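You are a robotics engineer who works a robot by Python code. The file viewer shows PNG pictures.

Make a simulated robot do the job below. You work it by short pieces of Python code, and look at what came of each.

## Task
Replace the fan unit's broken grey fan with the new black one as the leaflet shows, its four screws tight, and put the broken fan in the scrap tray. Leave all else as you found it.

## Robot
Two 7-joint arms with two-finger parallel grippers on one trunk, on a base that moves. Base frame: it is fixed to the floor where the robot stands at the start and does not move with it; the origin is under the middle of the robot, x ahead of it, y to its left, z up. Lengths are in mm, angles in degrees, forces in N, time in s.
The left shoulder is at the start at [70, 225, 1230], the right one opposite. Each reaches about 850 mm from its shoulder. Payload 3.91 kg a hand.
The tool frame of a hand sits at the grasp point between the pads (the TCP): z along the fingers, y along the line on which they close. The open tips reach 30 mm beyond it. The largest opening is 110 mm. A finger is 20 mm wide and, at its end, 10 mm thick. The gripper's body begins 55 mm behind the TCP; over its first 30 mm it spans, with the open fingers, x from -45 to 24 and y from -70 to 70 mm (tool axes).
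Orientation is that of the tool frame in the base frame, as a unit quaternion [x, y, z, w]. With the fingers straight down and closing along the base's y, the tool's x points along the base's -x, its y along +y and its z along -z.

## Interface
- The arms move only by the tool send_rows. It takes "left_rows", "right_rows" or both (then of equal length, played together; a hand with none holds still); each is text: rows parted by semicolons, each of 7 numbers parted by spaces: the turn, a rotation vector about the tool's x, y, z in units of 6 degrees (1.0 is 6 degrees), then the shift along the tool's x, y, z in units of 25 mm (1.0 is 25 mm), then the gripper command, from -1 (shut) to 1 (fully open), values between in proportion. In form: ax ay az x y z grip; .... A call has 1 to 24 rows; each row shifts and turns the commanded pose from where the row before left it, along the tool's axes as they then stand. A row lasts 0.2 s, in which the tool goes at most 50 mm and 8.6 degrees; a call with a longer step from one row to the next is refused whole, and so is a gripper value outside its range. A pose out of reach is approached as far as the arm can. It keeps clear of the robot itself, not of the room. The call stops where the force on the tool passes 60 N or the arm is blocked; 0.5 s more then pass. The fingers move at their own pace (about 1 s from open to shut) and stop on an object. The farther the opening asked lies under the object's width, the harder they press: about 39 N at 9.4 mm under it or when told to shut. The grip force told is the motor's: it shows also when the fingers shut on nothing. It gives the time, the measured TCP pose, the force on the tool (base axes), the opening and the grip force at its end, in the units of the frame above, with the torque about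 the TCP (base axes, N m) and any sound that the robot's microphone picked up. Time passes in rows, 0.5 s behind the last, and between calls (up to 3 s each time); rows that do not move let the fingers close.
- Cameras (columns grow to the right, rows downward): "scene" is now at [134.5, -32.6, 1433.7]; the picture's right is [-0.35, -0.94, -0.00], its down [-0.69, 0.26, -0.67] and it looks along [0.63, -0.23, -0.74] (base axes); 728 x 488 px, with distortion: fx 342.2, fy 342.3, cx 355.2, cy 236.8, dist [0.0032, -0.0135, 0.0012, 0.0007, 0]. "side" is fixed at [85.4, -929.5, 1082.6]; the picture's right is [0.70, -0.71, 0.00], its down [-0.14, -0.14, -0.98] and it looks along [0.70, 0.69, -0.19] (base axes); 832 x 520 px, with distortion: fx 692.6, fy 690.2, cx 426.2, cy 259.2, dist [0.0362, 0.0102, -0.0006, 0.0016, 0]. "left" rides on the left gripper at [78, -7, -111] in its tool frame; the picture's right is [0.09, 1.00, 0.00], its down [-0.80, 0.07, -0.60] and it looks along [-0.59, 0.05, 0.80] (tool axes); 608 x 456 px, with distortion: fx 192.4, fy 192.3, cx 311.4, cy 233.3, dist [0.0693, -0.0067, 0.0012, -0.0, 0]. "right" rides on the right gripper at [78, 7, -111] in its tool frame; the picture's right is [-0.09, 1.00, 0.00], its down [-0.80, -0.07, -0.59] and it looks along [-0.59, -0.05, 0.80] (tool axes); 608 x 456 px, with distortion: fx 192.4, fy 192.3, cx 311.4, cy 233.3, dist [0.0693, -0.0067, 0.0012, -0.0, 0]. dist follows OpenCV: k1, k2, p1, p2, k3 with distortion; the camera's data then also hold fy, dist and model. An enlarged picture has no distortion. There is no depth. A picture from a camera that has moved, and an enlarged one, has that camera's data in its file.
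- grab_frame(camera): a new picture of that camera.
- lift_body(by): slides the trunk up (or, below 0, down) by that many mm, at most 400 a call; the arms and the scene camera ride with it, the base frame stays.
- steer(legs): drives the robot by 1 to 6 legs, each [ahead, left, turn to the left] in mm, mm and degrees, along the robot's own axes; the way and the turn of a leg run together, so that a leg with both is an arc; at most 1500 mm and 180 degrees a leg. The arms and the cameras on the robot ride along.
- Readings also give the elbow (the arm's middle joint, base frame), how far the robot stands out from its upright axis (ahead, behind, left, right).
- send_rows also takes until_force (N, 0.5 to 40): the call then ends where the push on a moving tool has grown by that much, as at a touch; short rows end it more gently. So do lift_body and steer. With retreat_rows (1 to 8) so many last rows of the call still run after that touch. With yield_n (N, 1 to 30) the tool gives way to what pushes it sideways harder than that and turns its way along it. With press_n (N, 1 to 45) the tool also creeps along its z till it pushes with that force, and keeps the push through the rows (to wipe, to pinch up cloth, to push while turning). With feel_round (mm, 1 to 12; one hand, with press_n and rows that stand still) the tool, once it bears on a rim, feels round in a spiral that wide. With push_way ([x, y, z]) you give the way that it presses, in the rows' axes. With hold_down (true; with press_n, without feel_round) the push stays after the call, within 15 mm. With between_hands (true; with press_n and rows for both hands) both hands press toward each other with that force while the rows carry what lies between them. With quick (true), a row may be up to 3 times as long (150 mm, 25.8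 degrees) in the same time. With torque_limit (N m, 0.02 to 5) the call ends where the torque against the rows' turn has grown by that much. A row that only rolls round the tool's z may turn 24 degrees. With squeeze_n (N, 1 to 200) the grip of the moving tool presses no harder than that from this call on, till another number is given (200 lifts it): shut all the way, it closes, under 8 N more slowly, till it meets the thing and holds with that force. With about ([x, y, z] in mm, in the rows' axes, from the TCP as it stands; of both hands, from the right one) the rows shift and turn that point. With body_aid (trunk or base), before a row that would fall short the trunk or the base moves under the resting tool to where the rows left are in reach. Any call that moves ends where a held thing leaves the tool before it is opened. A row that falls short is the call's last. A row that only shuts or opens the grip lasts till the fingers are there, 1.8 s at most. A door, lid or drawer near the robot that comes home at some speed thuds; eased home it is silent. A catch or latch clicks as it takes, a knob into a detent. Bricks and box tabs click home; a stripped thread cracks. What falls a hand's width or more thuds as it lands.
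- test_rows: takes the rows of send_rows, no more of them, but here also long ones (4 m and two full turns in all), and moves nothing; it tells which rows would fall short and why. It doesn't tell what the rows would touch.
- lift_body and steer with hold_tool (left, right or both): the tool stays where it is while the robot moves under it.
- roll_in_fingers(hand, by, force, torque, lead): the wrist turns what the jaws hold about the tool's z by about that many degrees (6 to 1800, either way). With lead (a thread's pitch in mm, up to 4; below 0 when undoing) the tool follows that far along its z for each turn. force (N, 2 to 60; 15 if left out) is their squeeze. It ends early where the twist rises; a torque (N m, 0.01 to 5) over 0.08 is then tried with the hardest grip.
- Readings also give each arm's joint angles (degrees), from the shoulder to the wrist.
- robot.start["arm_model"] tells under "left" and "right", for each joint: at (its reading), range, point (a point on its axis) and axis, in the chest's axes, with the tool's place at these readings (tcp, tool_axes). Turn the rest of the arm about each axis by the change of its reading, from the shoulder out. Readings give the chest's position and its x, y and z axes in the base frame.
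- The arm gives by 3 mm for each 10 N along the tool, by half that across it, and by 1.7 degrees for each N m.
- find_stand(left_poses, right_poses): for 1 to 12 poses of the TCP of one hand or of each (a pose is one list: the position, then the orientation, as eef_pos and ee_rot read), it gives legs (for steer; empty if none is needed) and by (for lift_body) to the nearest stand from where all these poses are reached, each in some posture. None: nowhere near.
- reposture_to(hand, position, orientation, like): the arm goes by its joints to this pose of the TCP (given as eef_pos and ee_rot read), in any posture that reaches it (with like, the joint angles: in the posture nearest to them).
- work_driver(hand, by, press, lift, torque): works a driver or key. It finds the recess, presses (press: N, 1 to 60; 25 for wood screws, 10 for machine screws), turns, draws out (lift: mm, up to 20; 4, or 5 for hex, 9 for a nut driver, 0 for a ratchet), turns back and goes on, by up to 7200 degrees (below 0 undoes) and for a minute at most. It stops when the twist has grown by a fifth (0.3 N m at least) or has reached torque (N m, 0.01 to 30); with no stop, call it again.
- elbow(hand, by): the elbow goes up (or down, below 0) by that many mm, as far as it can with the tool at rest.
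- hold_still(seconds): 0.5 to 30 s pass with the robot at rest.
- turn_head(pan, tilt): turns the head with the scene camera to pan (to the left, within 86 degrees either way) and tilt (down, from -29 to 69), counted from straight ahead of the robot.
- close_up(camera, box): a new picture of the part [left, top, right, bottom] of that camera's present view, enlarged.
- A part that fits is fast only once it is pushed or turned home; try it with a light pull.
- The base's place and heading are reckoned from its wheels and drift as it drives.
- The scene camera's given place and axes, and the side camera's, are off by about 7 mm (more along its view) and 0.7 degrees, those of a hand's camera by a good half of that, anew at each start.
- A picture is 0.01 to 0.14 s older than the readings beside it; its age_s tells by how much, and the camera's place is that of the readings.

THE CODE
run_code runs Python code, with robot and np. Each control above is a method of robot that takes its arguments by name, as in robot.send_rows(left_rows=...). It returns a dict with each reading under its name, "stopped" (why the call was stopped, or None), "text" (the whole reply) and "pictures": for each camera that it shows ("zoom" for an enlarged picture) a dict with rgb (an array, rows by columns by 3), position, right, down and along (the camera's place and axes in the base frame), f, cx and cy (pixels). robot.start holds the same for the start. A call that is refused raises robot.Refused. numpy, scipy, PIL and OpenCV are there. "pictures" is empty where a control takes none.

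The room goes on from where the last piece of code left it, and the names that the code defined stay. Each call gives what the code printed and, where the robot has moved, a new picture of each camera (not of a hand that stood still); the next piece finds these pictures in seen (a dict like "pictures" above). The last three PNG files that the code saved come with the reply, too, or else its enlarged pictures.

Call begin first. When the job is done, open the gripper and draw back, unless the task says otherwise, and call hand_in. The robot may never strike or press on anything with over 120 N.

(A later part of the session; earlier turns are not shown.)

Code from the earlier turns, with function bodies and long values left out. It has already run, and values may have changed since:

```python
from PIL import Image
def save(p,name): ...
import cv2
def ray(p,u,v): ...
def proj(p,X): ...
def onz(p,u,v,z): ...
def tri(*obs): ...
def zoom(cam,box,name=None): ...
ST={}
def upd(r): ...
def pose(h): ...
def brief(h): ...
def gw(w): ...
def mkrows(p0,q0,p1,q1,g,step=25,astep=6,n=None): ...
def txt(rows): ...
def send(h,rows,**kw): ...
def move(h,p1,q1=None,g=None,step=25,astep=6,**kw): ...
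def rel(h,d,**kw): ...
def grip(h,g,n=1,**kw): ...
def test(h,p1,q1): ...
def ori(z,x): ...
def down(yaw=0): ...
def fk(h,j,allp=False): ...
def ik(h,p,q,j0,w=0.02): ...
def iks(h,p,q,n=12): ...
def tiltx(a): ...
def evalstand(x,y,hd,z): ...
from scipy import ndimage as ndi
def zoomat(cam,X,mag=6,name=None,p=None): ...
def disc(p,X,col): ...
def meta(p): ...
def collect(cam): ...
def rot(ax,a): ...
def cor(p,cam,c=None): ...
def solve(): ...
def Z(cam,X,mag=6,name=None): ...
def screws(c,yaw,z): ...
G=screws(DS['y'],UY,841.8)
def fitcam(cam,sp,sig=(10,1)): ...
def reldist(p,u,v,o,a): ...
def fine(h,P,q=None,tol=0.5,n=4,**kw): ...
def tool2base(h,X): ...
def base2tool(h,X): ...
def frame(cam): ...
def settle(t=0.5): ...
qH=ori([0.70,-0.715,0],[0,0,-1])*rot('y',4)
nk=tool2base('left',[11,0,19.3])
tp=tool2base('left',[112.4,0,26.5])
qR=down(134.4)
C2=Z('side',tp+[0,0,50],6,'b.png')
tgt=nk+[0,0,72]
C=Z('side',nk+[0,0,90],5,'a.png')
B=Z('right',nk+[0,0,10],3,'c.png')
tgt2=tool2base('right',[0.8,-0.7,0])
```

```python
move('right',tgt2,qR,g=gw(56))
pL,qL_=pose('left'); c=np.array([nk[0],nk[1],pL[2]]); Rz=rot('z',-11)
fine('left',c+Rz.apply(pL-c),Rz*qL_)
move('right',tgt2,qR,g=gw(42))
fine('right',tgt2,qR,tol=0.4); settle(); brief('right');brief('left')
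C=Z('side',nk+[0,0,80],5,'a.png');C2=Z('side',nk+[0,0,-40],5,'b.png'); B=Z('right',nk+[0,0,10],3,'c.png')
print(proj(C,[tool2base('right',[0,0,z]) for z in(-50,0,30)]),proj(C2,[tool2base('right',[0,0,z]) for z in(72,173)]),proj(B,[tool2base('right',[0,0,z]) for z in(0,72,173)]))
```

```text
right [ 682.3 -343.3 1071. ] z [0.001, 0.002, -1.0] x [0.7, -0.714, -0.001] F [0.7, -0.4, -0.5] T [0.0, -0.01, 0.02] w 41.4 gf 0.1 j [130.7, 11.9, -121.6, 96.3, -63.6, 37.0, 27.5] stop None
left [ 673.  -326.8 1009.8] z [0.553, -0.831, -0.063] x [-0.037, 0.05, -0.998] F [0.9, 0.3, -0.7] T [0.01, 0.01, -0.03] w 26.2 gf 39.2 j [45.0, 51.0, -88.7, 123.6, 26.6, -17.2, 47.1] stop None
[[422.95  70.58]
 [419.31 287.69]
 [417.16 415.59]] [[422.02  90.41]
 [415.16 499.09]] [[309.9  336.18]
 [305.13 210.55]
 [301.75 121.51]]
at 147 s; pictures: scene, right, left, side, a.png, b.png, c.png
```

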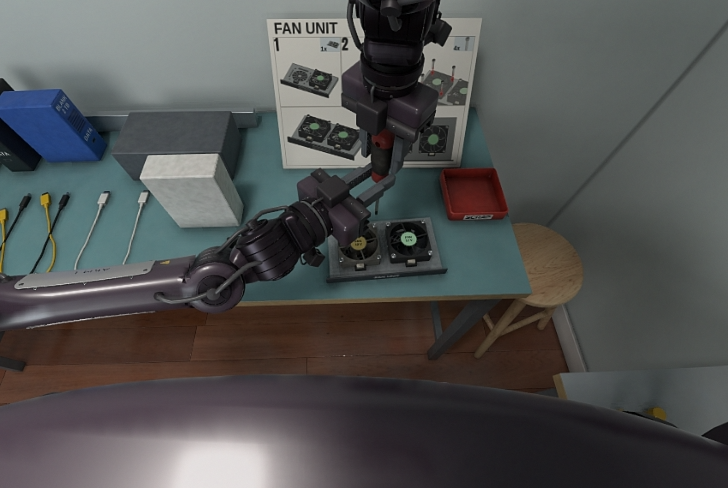

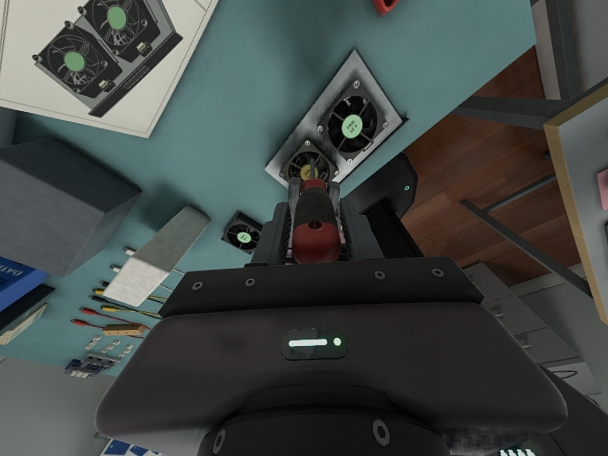

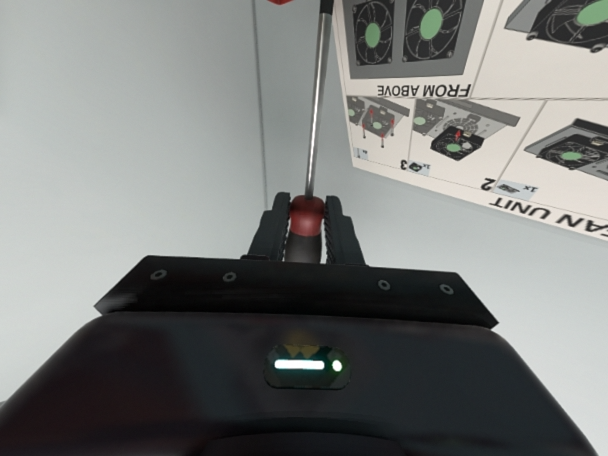

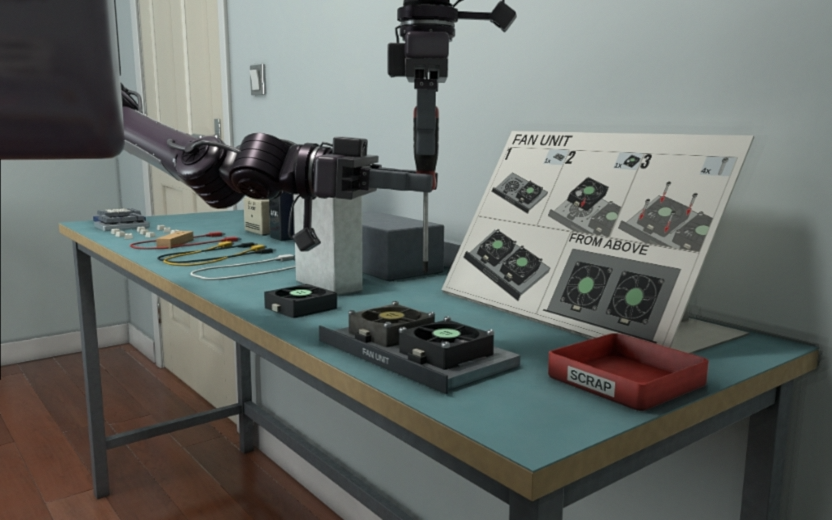

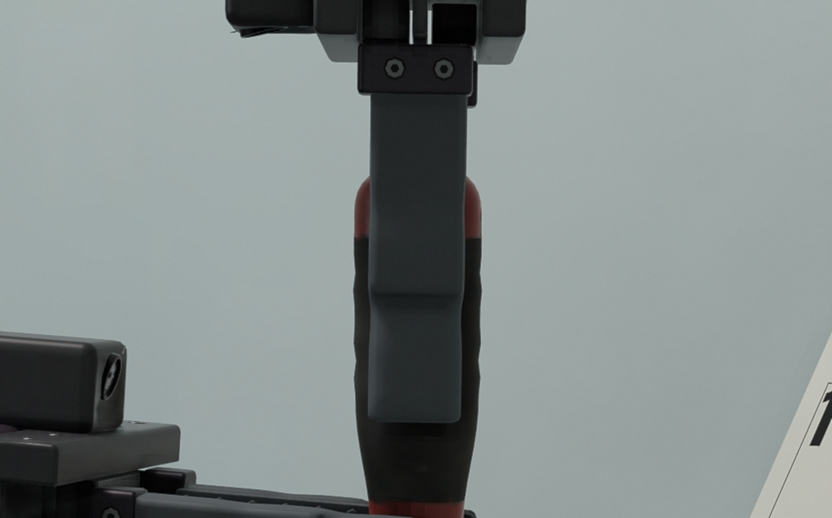

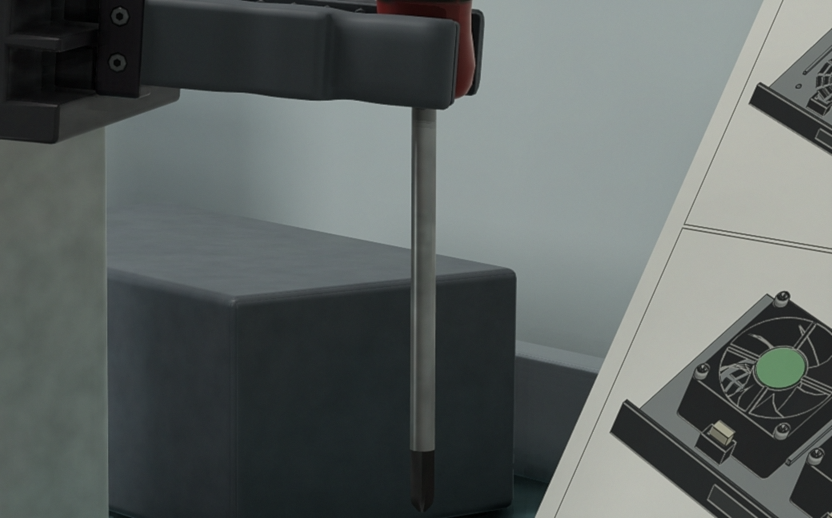

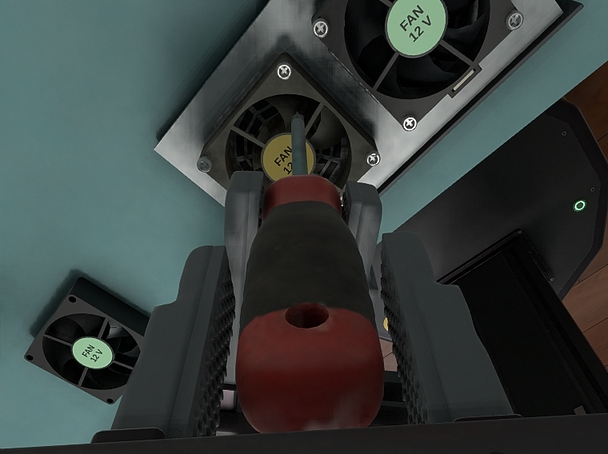

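```python
p0,q0=pose('right'); move('right',tool2base('right',[-0.2,-0.3,0]),q0*rot('y',0.6)); settle(); brief('right')
grip('right',-1,squeeze_n=10); grip('right',-1,squeeze_n=200); settle(); brief('right'); brief('left')
HAND_L=pose('left'); HAND_R=pose('right')
grip('left',gw(60)); settle(); brief('right')
move('left',tool2base('left',[0,0,-90])); settle(); brief('left')
C2=Z('side',tool2base('right',[0,0,125]),5,'b.png'); B=Z('right',tool2base('right',[0,0,100]),4,'c.png'); A=Z('left',tool2base('right',[0,0,130]),2,'a.png')
print(proj(C2,[tool2base('right',[0,0,z]) for z in(72,174)]),proj(B,[tool2base('right',[0,0,z]) for z in(0,72,174)]),proj(A,[tool2base('right',[0,0,z]) for z in(72,174)]))
```

```text
right [ 683.5 -343.1 1070.7] z [0.003, -0.008, -1.0] x [0.7, -0.714, 0.008] F [-0.7, -0.2, 0.0] T [0.01, 0.01, -0.01] w 41.4 gf 0.0 j [130.8, 11.5, -121.6, 96.4, -63.8, 36.6, 27.8] stop None
right [ 682.6 -344.3 1071. ] z [0.005, -0.009, -1.0] x [0.7, -0.714, 0.01] F [0.4, 0.3, -0.6] T [0.0, -0.04, -0.03] w 31.4 gf 38.7 j [130.8, 11.5, -121.5, 96.5, -64.0, 36.6, 27.9] stop None
left [ 672.8 -326.9 1010.1] z [0.553, -0.831, -0.059] x [-0.036, 0.047, -0.998] F [-0.3, -0.2, 0.4] T [0.02, -0.03, 0.0] w 26.2 gf 39.2 j [44.9, 50.9, -88.7, 123.6, 26.6, -17.2, 47.1] stop None
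right [ 683.4 -342.6 1071. ] z [0.002, -0.01, -1.0] x [0.7, -0.714, 0.009] F [1.0, 0.6, -0.5] T [-0.01, 0.0, -0.01] w 31.4 gf 37.9 j [130.7, 11.4, -121.6, 96.4, -63.9, 36.6, 27.8] stop None
left [ 622.2 -251.2 1017.4] z [0.553, -0.831, -0.064] x [-0.041, 0.049, -0.998] F [0.0, -0.5, 0.8] T [-0.01, 0.0, 0.0] w 60.3 gf 0.0 j [40.2, 68.8, -93.1, 136.7, 32.2, -9.5, 43.1] stop None
[[417.78  42.41]
 [414.81 455.29]] [[310.67 429.41]
 [305.31 264.63]
 [301.46 146.43]] [[294.49 302.05]
 [313.48  28.43]]
at 154 s; pictures: scene, right, left, side, b.png, c.png, a.png
```

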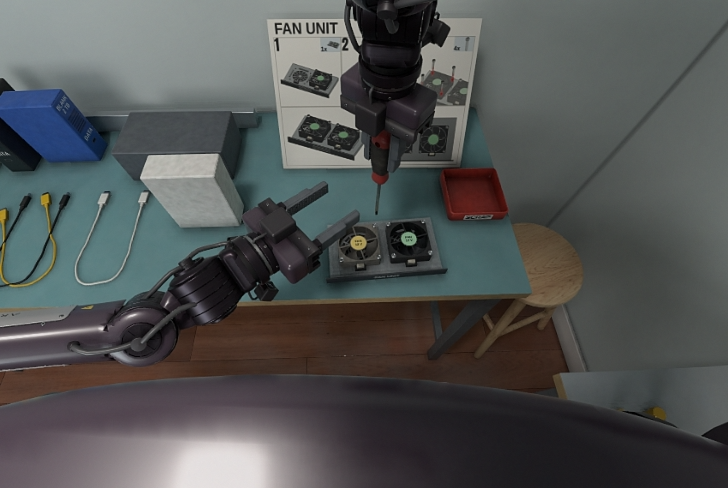

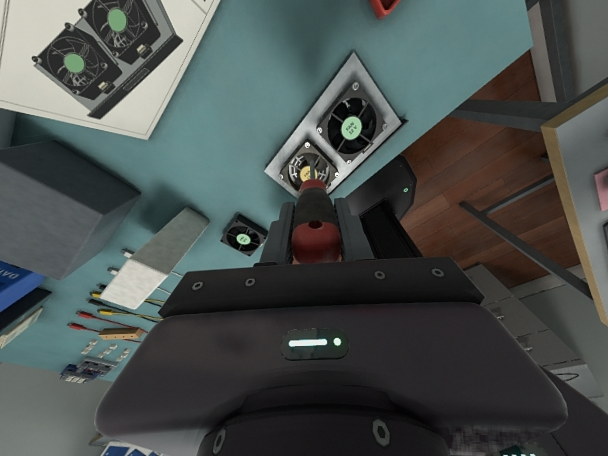

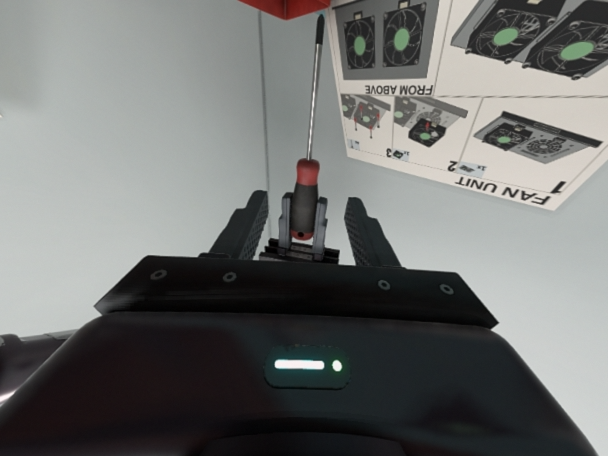

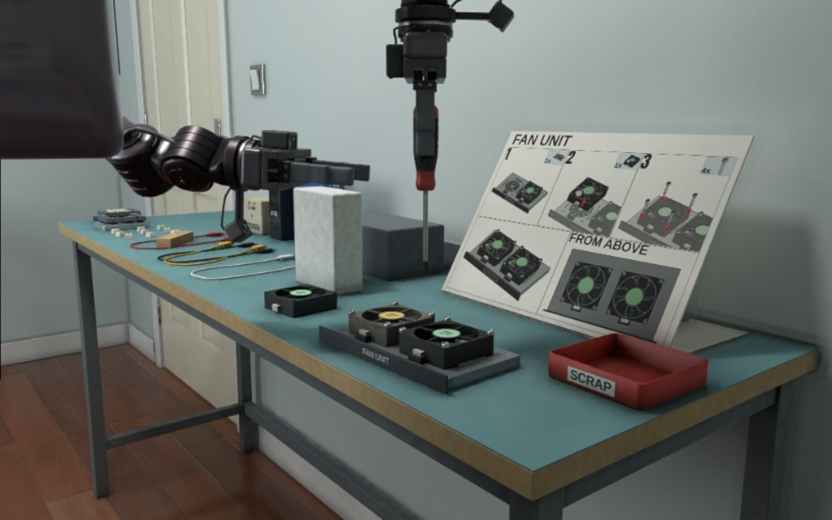

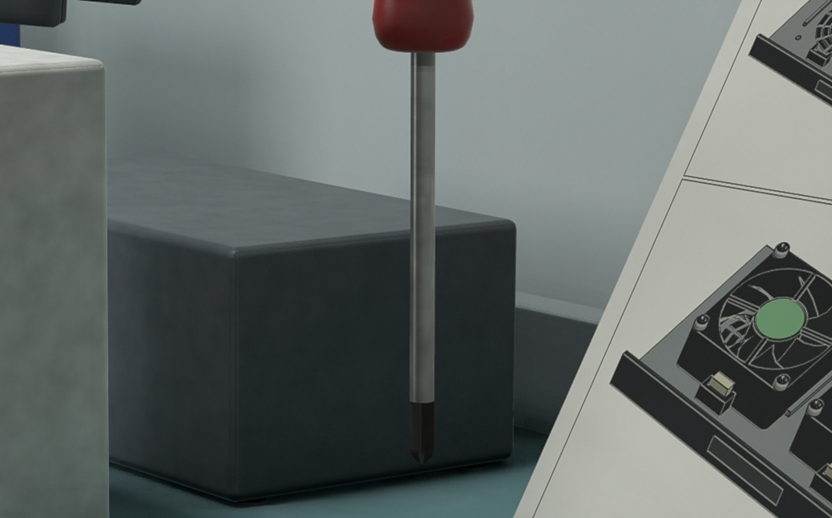

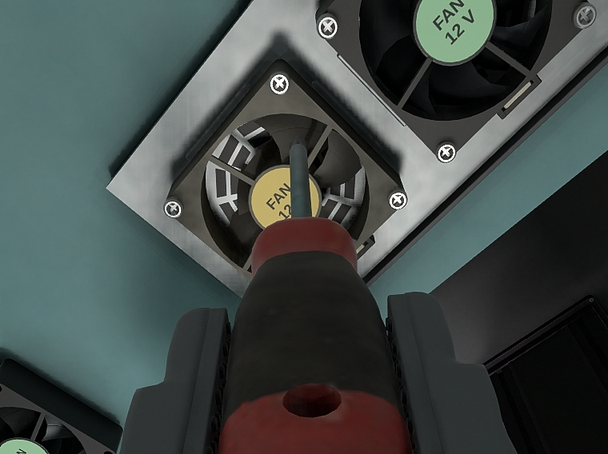

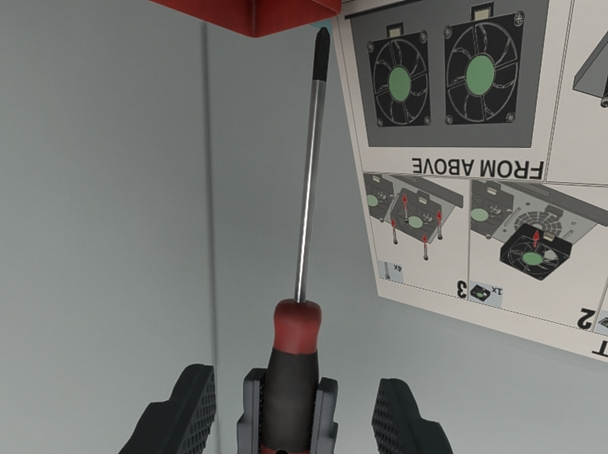

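```python
def shaft(p,P0,P1,search=4.0,rad=3.0,dbg=None):
    "image line of the shaft's middle between 3D guesses P0,P1 -> two pixel points"
    im=ndi.gaussian_filter(p['rgb'].astype(float),(0.8,0.8,0)); H,W=im.shape[:2]
    ax=(P1-P0)/np.linalg.norm(P1-P0); ts=np.linspace(0,1,25); off=np.arange(-search-rad-1,search+rad+1.001,0.05)
    Gs=[];Ns=[];Xs=[];tt=[]
    for t in ts:
        X=P0+(P1-P0)*t; n=np.cross(X-p['position'],ax); n/=np.linalg.norm(n)
        uv=proj(p,X+off[:,None]*n)
        if uv[:,0].min()<1 or uv[:,0].max()>W-2 or uv[:,1].min()<1 or uv[:,1].max()>H-2: continue
        v=np.stack([ndi.map_coordinates(im[...,c],[uv[:,1],uv[:,0]],order=1) for c in range(3)],1)
        g=np.linalg.norm(np.gradient(v,axis=0),axis=1); g=np.minimum(g,np.percentile(g,97)); g/=g.max()+1e-6
        Gs.append(g);Ns.append(n);Xs.append(X);tt.append(t)
    if len(Gs)<5: return None
    tt=np.array(tt); best=(-1,)
    cand=np.arange(-search,search+.01,0.1)
    for r_ in (rad-.1,rad,rad+.1):
        Ssc=np.array([np.sqrt(np.interp(off-r_,off,g)*np.interp(off+r_,off,g)) for g in Gs])
        sc=np.zeros((len(cand),len(cand)))
        for i,t in enumerate(tt): sc+=np.interp(cand[:,None]*(1-t)+cand[None,:]*t,off,Ssc[i])
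        sc=ndi.gaussian_filter(sc,1.5)
        i,j=np.unravel_index(sc.argmax(),sc.shape)
        if sc[i,j]>best[0]: best=(sc[i,j],cand[i],cand[j])
    n=Ns[0]; return P0+n*best[1],P1+n*best[2],best[0]/len(tt)
def line3(obs):
    "obs: list of (p,(Q0,Q1,score)); returns function z-> xy"
    pl=[]
    for p,(Q0,Q1,s) in obs:
        n=np.cross(Q0-p['position'],Q1-p['position']); n/=np.linalg.norm(n); pl.append((n,n@p['position']))
    def at(z):
        A=np.array([n[:2] for n,d in pl]); b=np.array([d-n[2]*z for n,d in pl]); return np.r_[np.linalg.lstsq(A,b,rcond=None)[0],z]
    return at
def measure_shaft(cams=('side','left'),save_=False):
    P0,P1=tool2base('right',[0,0,85]),tool2base('right',[0,0,157]); obs=[]
    for c in cams:
        p=Z(c,(P0+P1)/2+[0,0,-10],5 if c=='side' else 2.2,(c+'_s.png') if save_ else None); s=shaft(p,P0,P1)
        obs.append((p,s))
    at=line3(obs); return at,[round(o[1][2],2) for o in obs]
pc=pose('right')[0].copy()
for yaw in (134,44,134,224,290,200,134):
    move('right',pc,down(yaw)); settle()
    at,sc=measure_shaft(); zt=pose('right')[0][2]
    print(yaw,'tip',at(zt-175),'neck',at(zt-72),'tool tip',base2tool('right',at(zt-175)),'tool neck',base2tool('right',at(zt-72)),sc,ST['right_joint angles'][6])
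```

```text
134 tip [ 685.45 -340.67  896.1 ] neck [ 683.57 -341.42  999.1 ] tool tip [  2.07  -4.09 174.99] tool neck [ 1.38 -2.03 72.  ] [np.float64(0.79), np.float64(0.21)] 28.2
44 tip [ 683.57 -344.63  896.8 ] neck [ 682.21 -343.27  999.8 ] tool tip [ -0.03  -1.55 175.  ] tool neck [ 0.2   0.45 72.  ] [np.float64(0.78), np.float64(0.24)] 114.2
134 tip [ 684.78 -339.09  895.1 ] neck [ 683.19 -340.37  998.1 ] tool tip [ -0.11  -3.49 175.01] tool neck [-0.37 -1.64 72.  ] [np.float64(0.78), np.float64(0.2)] 32.5
224 tip [ 681.72 -338.35  895.3 ] neck [ 681.75 -338.99  998.3 ] tool tip [  2.04  -3.18 174.99] tool neck [ 1.45 -2.31 71.99] [np.float64(0.69), np.float64(0.15)] -54.6
290 tip [ 679.07 -339.82  894.2 ] neck [ 679.71 -339.65  997.2 ] tool tip [  0.45  -1.81 175.  ] tool neck [ 0.96 -1.05 72.01] [np.float64(0.63), np.float64(0.18)] -120.4
200 tip [ 682.1  -339.27  896.5 ] neck [ 682.07 -340.5   999.5 ] tool tip [  2.22  -3.16 175.  ] tool neck [ 1.77 -2.01 72.  ] [np.float64(0.67), np.float64(0.16)] -39.7
134 tip [ 683.79 -340.51  894.3 ] neck [ 682.46 -341.3   997.3 ] tool tip [ -0.2   -3.28 174.99] tool neck [-0.46 -1.58 72.  ] [np.float64(0.76), np.float64(0.2)] 24.9
at 177 s; pictures: scene, side, 319_zoom.png, 323_zoom.png, 325_zoom.png
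```

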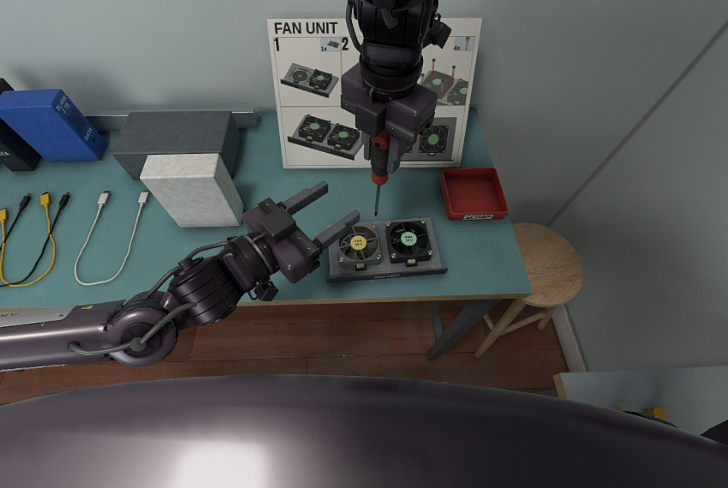

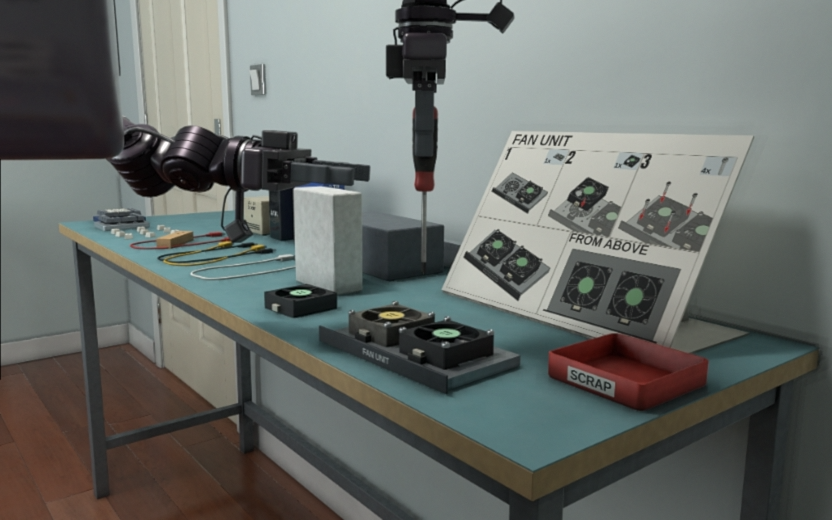

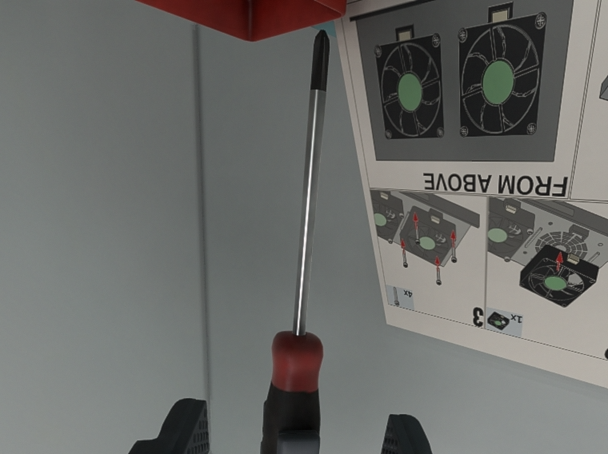

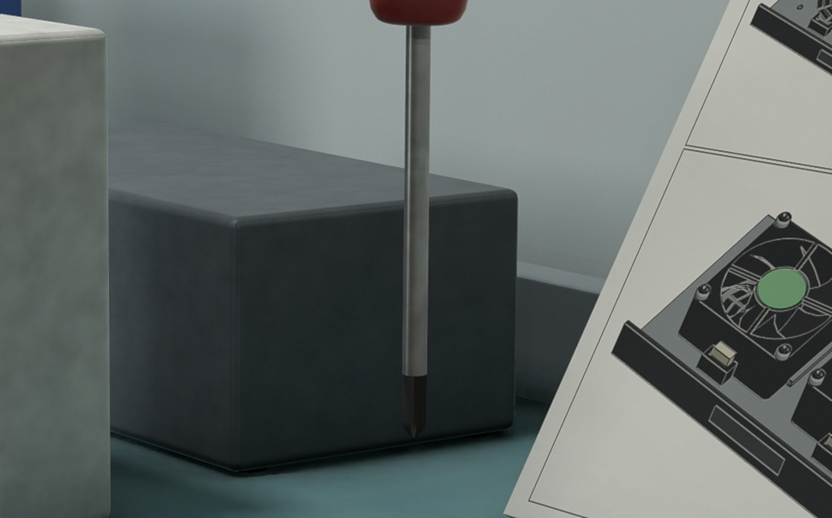

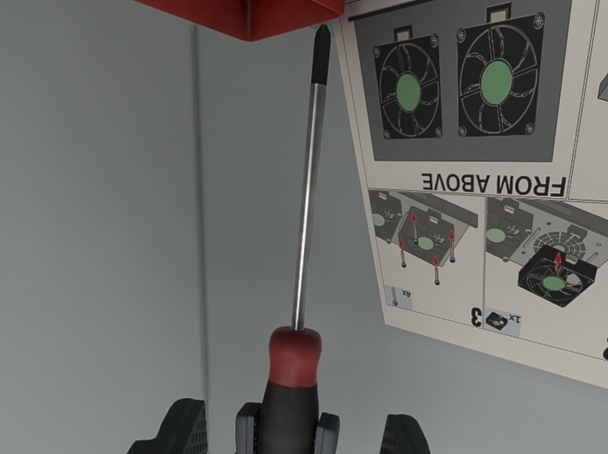

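```python
TIP=np.array([0.7,-2.2,175.5])
move('right',[690,-400,1110],down(150))
def lean(az,t):
    a=np.radians(az);t=np.radians(t); return ori([np.sin(t)*np.cos(a),np.sin(t)*np.sin(a),-np.cos(t)],[np.cos(a),np.sin(a),1.0 if t>0.01 else 0])
qP=lean(-65,50)
cp=np.array([710,-251,812.5])
PP=cp-qP.apply([-10,0,30])
iks('left',PP,qP)
move('left',PP+[-15,30,110],qP,g=-1,squeeze_n=200); 
move('left',PP+[0,0,35],qP); settle(); brief('left')
A=Z('left',[670,-290,830],2,'a.png'); C=Z('side',[680,-270,830],6,'b.png'); B=Z('right',[680,-270,820],4,'c.png')
```

```text
left [  45.   55.  -80.  108.  -19.  -12. -120.] elbow [ 501.  195. 1096.] margin 36.0
left [ 677.3 -219.   956.6] z [0.512, -0.604, -0.611] x [-0.268, -0.788, 0.555] F [1.0, 0.0, -0.2] T [-0.01, 0.0, -0.01] w 0.2 gf 30.0 j [-5.1, -9.9, 11.7, 128.0, -83.6, -57.9, 172.4] stop None
at 186 s; pictures: scene, right, left, side, a.png, b.png, c.png
```

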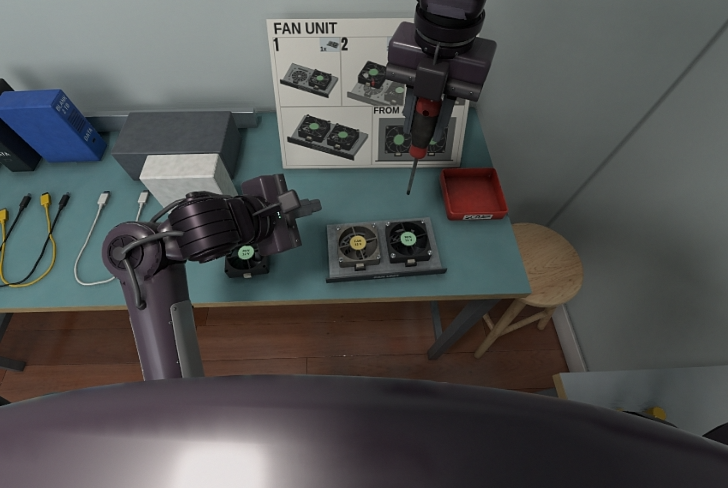

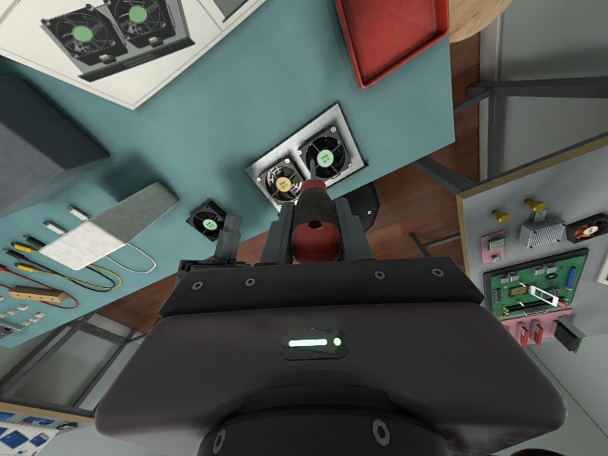

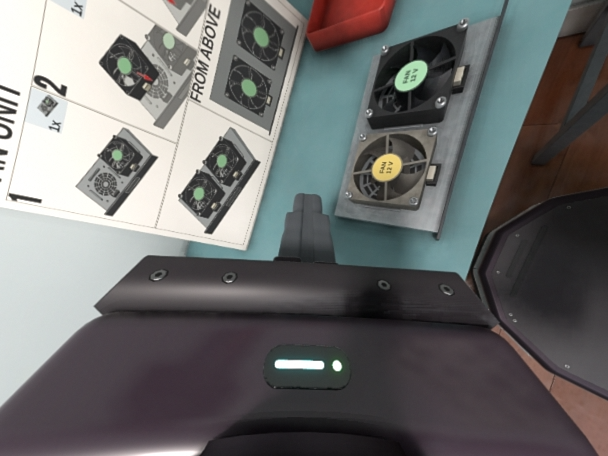

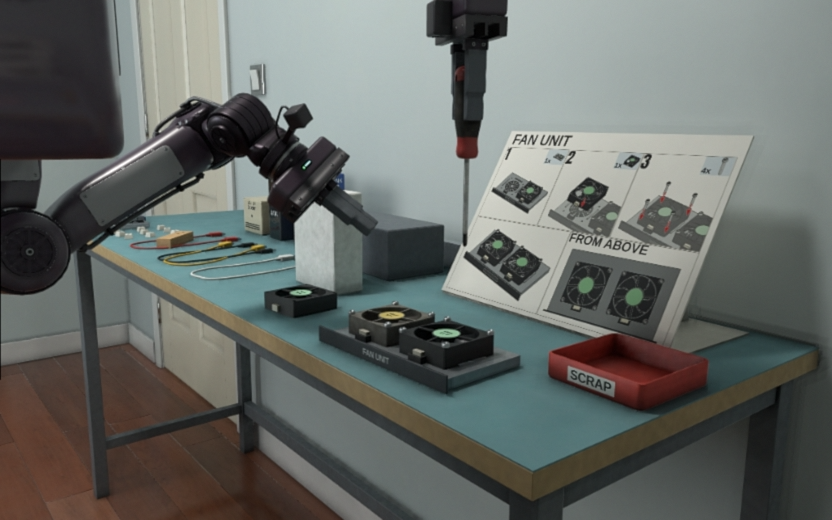

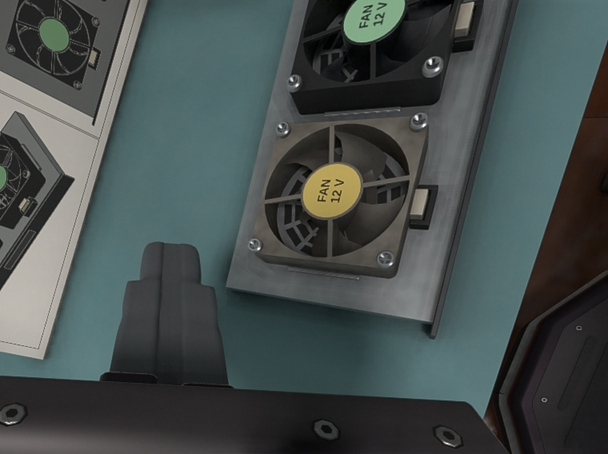

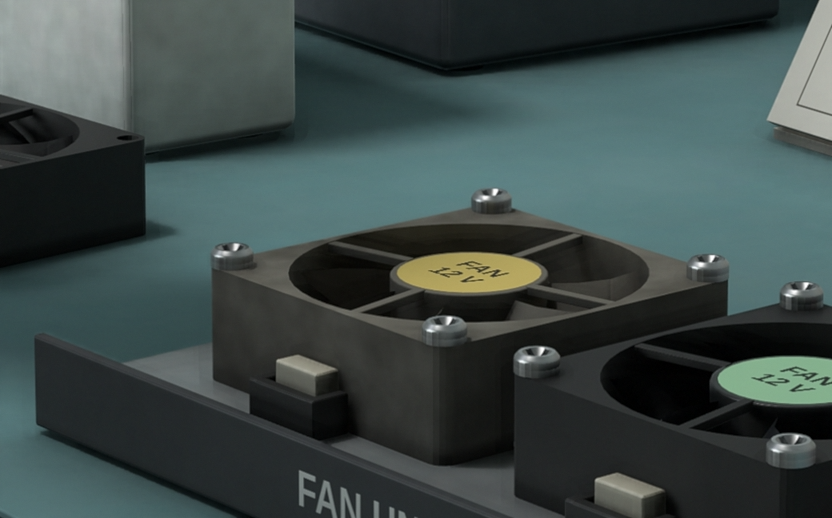

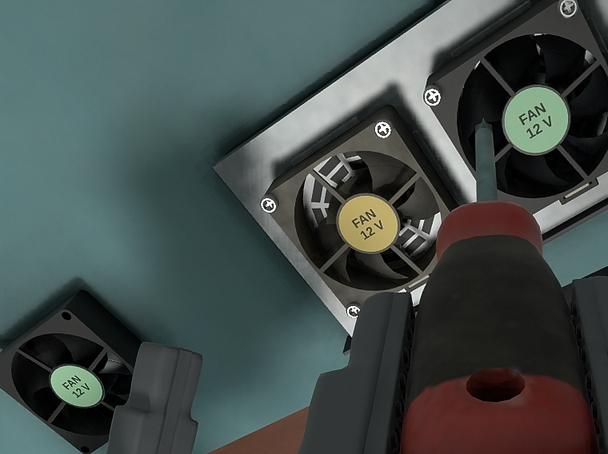

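```python
def repo(h,P,q,like):
    j,e=ik(h,np.array(P,float),q,like)
    r=upd(robot.reposture_to(hand=h,position=[float(v) for v in P],orientation=q.as_quat().tolist(),like=[float(v) for v in j]))
    brief(h); return r
print('plate BL',tri((A,226,288),(B,214,166)),'plate FL',onz(A,432,322,812.5),'panel',tri((A,436,338),(C,37,337)))
rel('left',[-20,20,70]); brief('left')
repo('left',[660,-200,1030],qP,[60,55,-90,110,-19,-12,-120])
```

```text
plate BL (array([ 729.02, -249.31,  808.85]), array([1.18, 1.18])) plate FL [ 604.68 -241.82  812.5 ] panel (array([ 602.59, -233.57,  819.41]), array([0.99, 0.99]))
left [ 675.4 -219.5  956.8] z [0.513, -0.604, -0.61] x [-0.267, -0.788, 0.555] F [0.8, 0.5, -0.6] T [-0.04, 0.01, -0.02] w 0.2 gf 30.4 j [-4.8, -9.8, 11.6, 128.1, -84.1, -57.9, 173.1] stop None
left [ 661.1 -198.8 1030.2] z [0.321, -0.695, -0.643] x [0.271, -0.583, 0.766] F [-0.2, -0.8, -0.5] T [0.0, 0.0, 0.01] w 0.2 gf 30.4 j [52.1, 73.2, -54.4, 136.1, -46.0, -9.0, -93.0] stop None
at 192 s; pictures: scene, left, side
```

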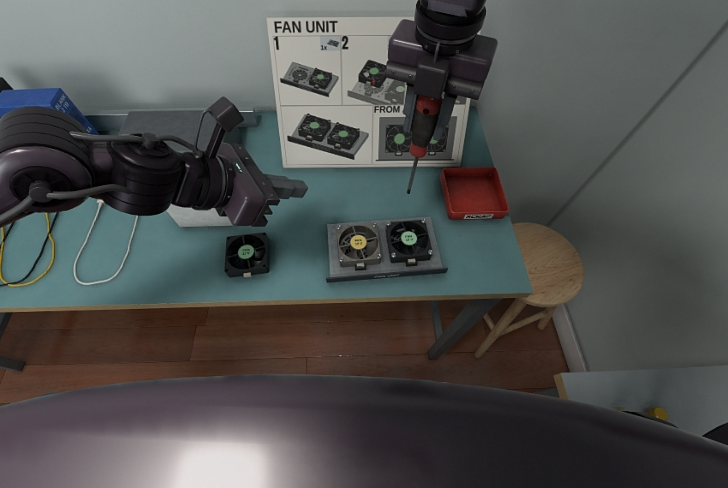

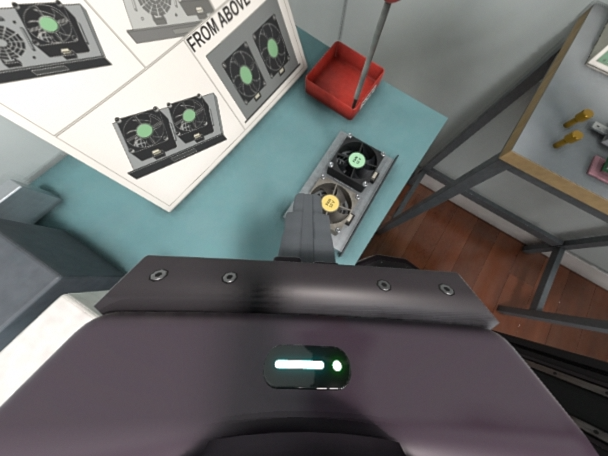

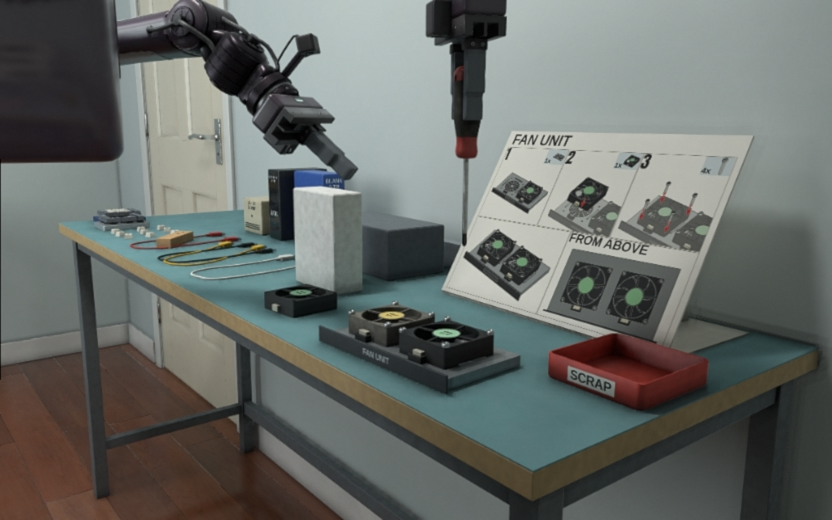

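```python
cp=np.array([714,-255,812.5]); PP=cp-qP.apply([-10,0,30])
move('left',PP+[0,0,50],qP); fine('left',PP+[0,0,14],qP); brief('left')
r=move('left',PP+[0,0,-6],qP,until_force=4,step=3); settle(); brief('left'); print(tool2base('left',[-10,0,30]))
A=Z('left',[670,-300,830],2,'a.png'); C=Z('side',[680,-270,830],6,'b.png'); B=Z('right',[680,-270,820],4,'c.png')
```

```text
left [ 708.4 -240.4  851.9] z [0.322, -0.693, -0.645] x [0.274, -0.584, 0.764] F [0.2, 0.4, 0.4] T [-0.04, 0.01, -0.02] w 0.2 gf 29.6 j [37.7, 54.2, -68.1, 108.8, -25.2, -14.0, -122.8] stop None
STOP stopped in row 7 (left hand): the force on the tool changed by as much as was asked; the commanded pose now lies on the row's line, as far along as the tool got
left [ 706.4 -242.4  841.4] z [0.321, -0.699, -0.639] x [0.271, -0.579, 0.769] F [0.6, 0.7, 1.0] T [-0.03, -0.02, -0.01] w 0.2 gf 30.5 j [36.6, 53.5, -68.8, 107.4, -23.4, -13.5, -124.5] stop None
[ 713.32 -257.58  814.53]
at 199 s; pictures: scene, left, side, a.png, b.png, c.png
```

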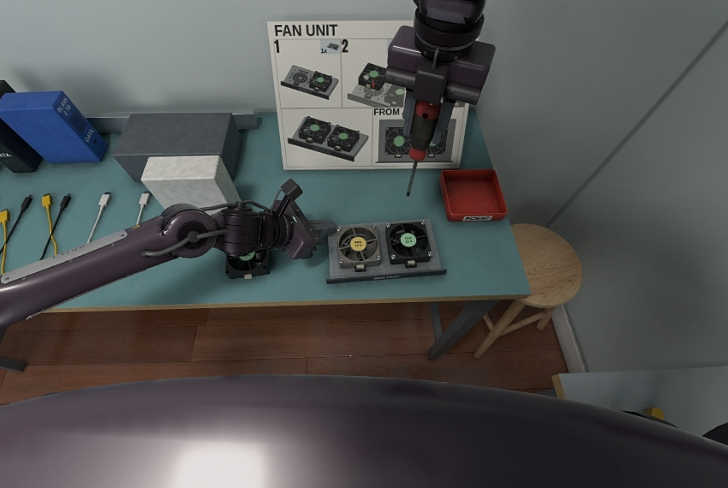

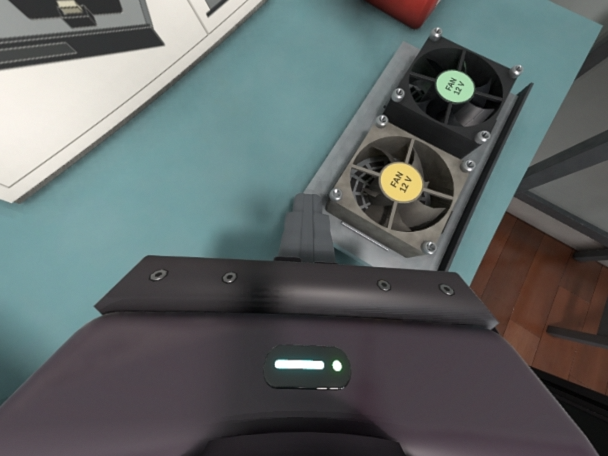

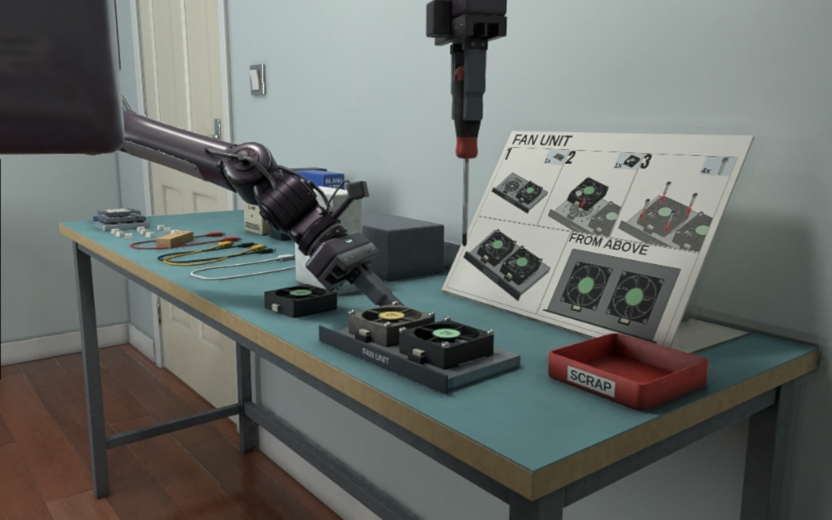

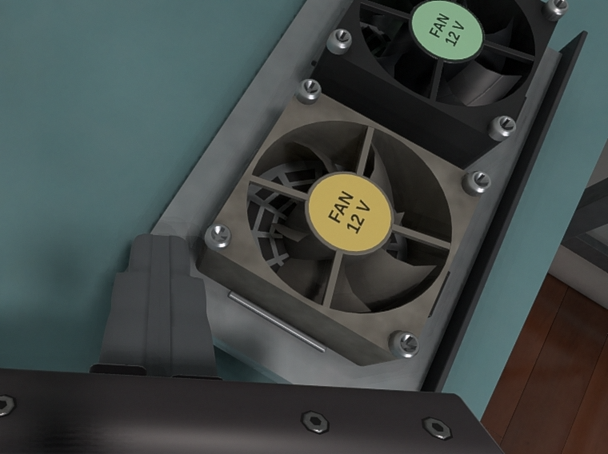

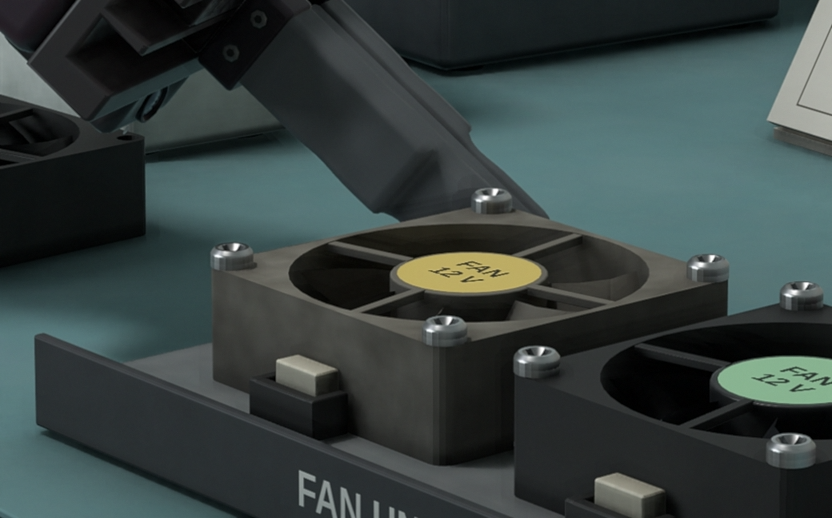

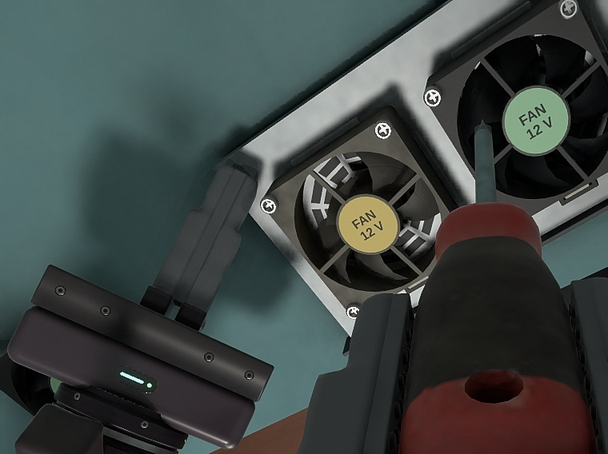

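```python
def holddown(n=18):
    q=pose('left')[1]
    r=send('left',[[0]*6+[-1]]*10,press_n=n,hold_down=True,push_way=q.inv().apply([0,0,-1]).tolist()); brief('left'); return r
r=holddown(); print(r['text'][-300:])
def tipto(X,q=None,f=False,**kw):
    if q is None: q=pose('right')[1]
    P=np.array(X,float)-q.apply(TIP)
    return fine('right',P,q,**kw) if f else move('right',P,q,**kw)
def tippos(): return tool2base('right',TIP)
def overlay(p,name,pts=(),lines=()):
    im=np.ascontiguousarray(p['rgb'].astype(np.uint8)).copy()
    for X,col in pts:
        u,v=proj(p,X); cv2.circle(im,(int(u*16),int(v*16)),2*16,col,-1,cv2.LINE_AA,4)
    for X,Y,col in lines:
        a,b=proj(p,[X,Y]); cv2.line(im,(int(a[0]*16),int(a[1]*16)),(int(b[0]*16),int(b[1]*16)),col,1,cv2.LINE_AA,4)
    if name: Image.fromarray(im).save(name)
    return im
qD=down(135)
tipto(G['fr']+[0,0,50],qD); tipto(G['fr']+[0,0,7],qD,f=True); settle(); brief('right'); brief('left'); print(tippos())
def look(S,mag=5):
    ps={}
    for c,m in(('side',6),('left',mag),('right',6)):
        p=Z(c,S+[0,0,12],m); ps[c]=p
        overlay(p,c+'.png',[(S,(255,0,0)),(tippos(),(0,255,0))],[(S+[0,0,25],S+[0,0,50],(255,0,0))])
    return ps
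ps=look(G['fr'])
```

```text
left [ 708.9 -242.8  841.1] z [0.332, -0.711, -0.62] x [0.258, -0.564, 0.784] F [0.1, 0.5, 18.0] T [-0.25, -0.08, -0.02] w 0.2 gf 29.8 j [36.1, 53.1, -68.9, 106.4, -21.6, -12.3, -125.7] stop None
0, -350.0]
trunk travel left (down, up): [-725.0, 215.0]
robot x, y, heading: [215.2, -222.3, -10.1]
stands out: [591.0, 265.0, 530.0, 381.0]
chest position: [220.6, -224.1, 1231.0]
chest axes: [[0.9845, -0.1753, -0.0021], [0.1753, 0.9845, -0.0005], [0.0022, 0.0002, 1.0]]
head pan, tilt: [2.0, 59.9]
right [ 623.1 -339.8 1024.2] z [-0.001, -0.002, -1.0] x [0.704, -0.711, 0.001] F [0.0, -0.2, -0.4] T [0.01, 0.02, -0.02] w 31.4 gf 37.1 j [121.9, 18.9, -114.4, 110.0, -67.3, 23.5, 34.7] stop None
left [ 709.  -242.9  841.1] z [0.33, -0.714, -0.618] x [0.258, -0.562, 0.786] F [-0.1, -0.7, 17.1] T [-0.29, -0.16, 0.0] w 0.2 gf 30.0 j [36.1, 53.1, -68.9, 106.4, -21.6, -12.3, -125.7] stop None
[ 625.02 -339.07  848.7 ]
at 206 s; pictures: scene, right, side, side.png, left.png, right.png
```

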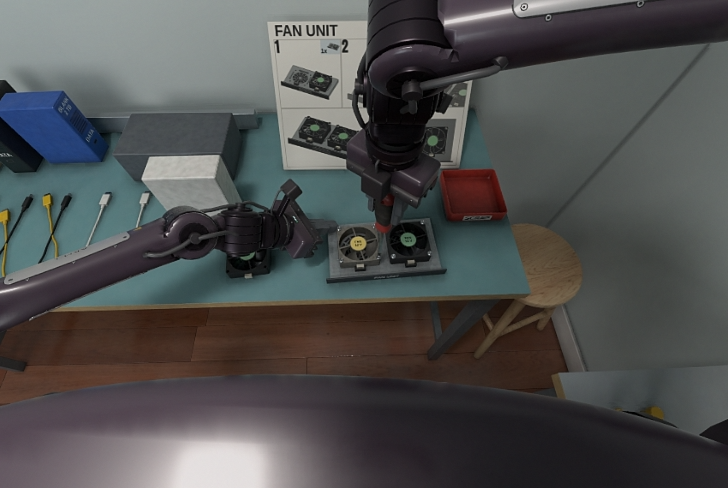

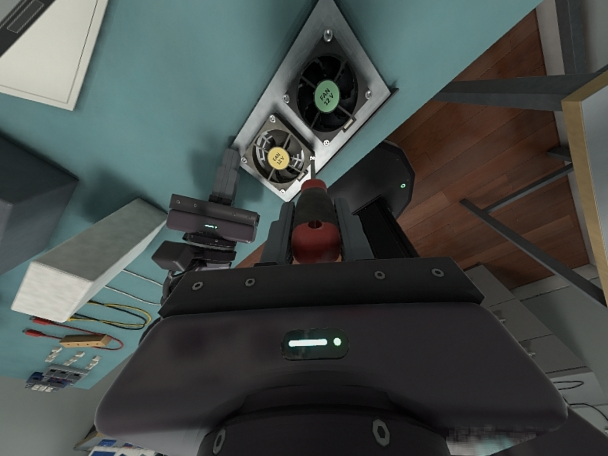

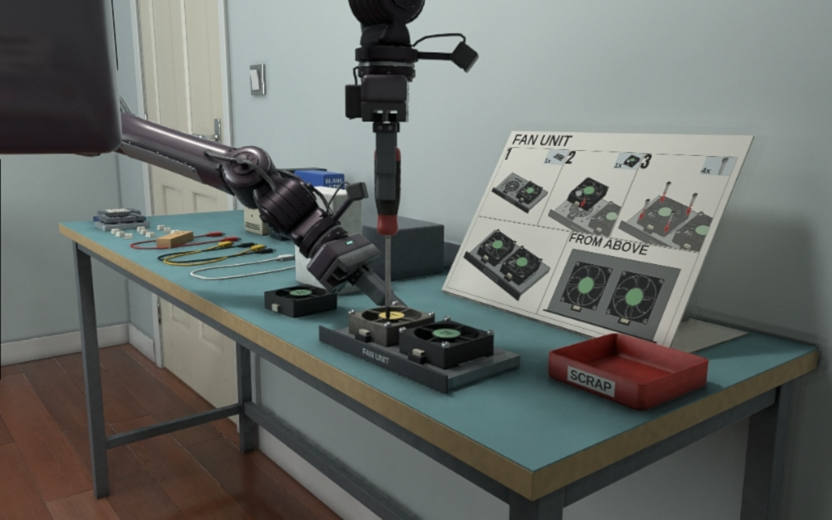

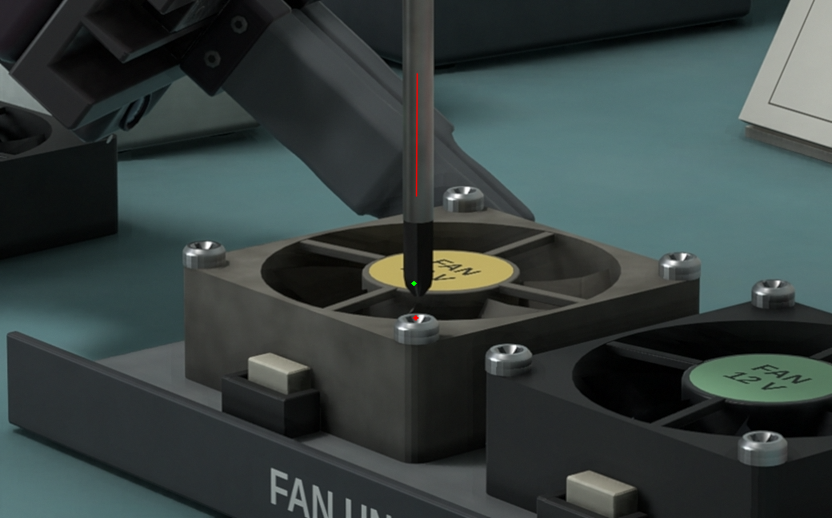

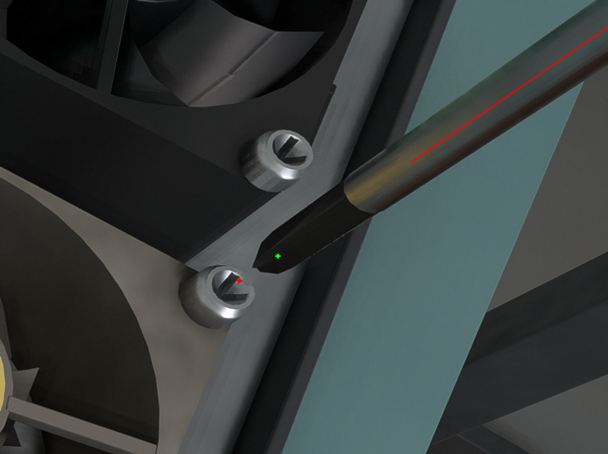

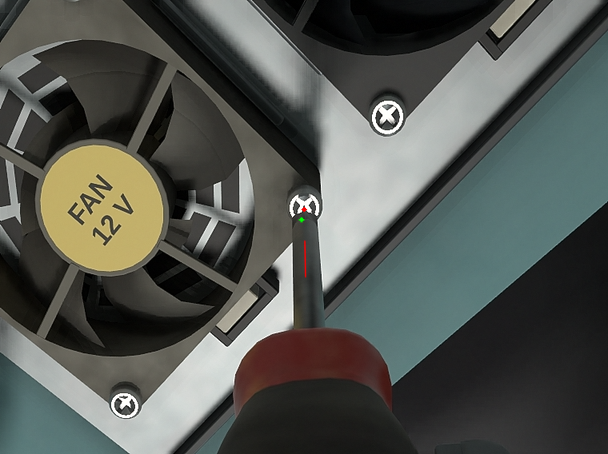

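```python
TIP=np.array([0.9,-2.0,178.0])
r=upd(robot.work_driver(hand='right',by=-720,press=12))
print(r['text']); print([k for k in r.keys() if k not in robot.start])
settle(); print(tippos())
ps=look(G['fr'])
```

```text
Traceback (most recent call last):
  File "code31", line 3, in <module>
    r=upd(robot.work_driver(hand='right',by=-720,press=12))
          ~~~~~~~~~~~~~~~~~^^^^^^^^^^^^^^^^^^^^^^^^^^^^^^^
Refused: null is not a number from 0 to 20
at 206 s; pictures: none, as the robot has not moved
```

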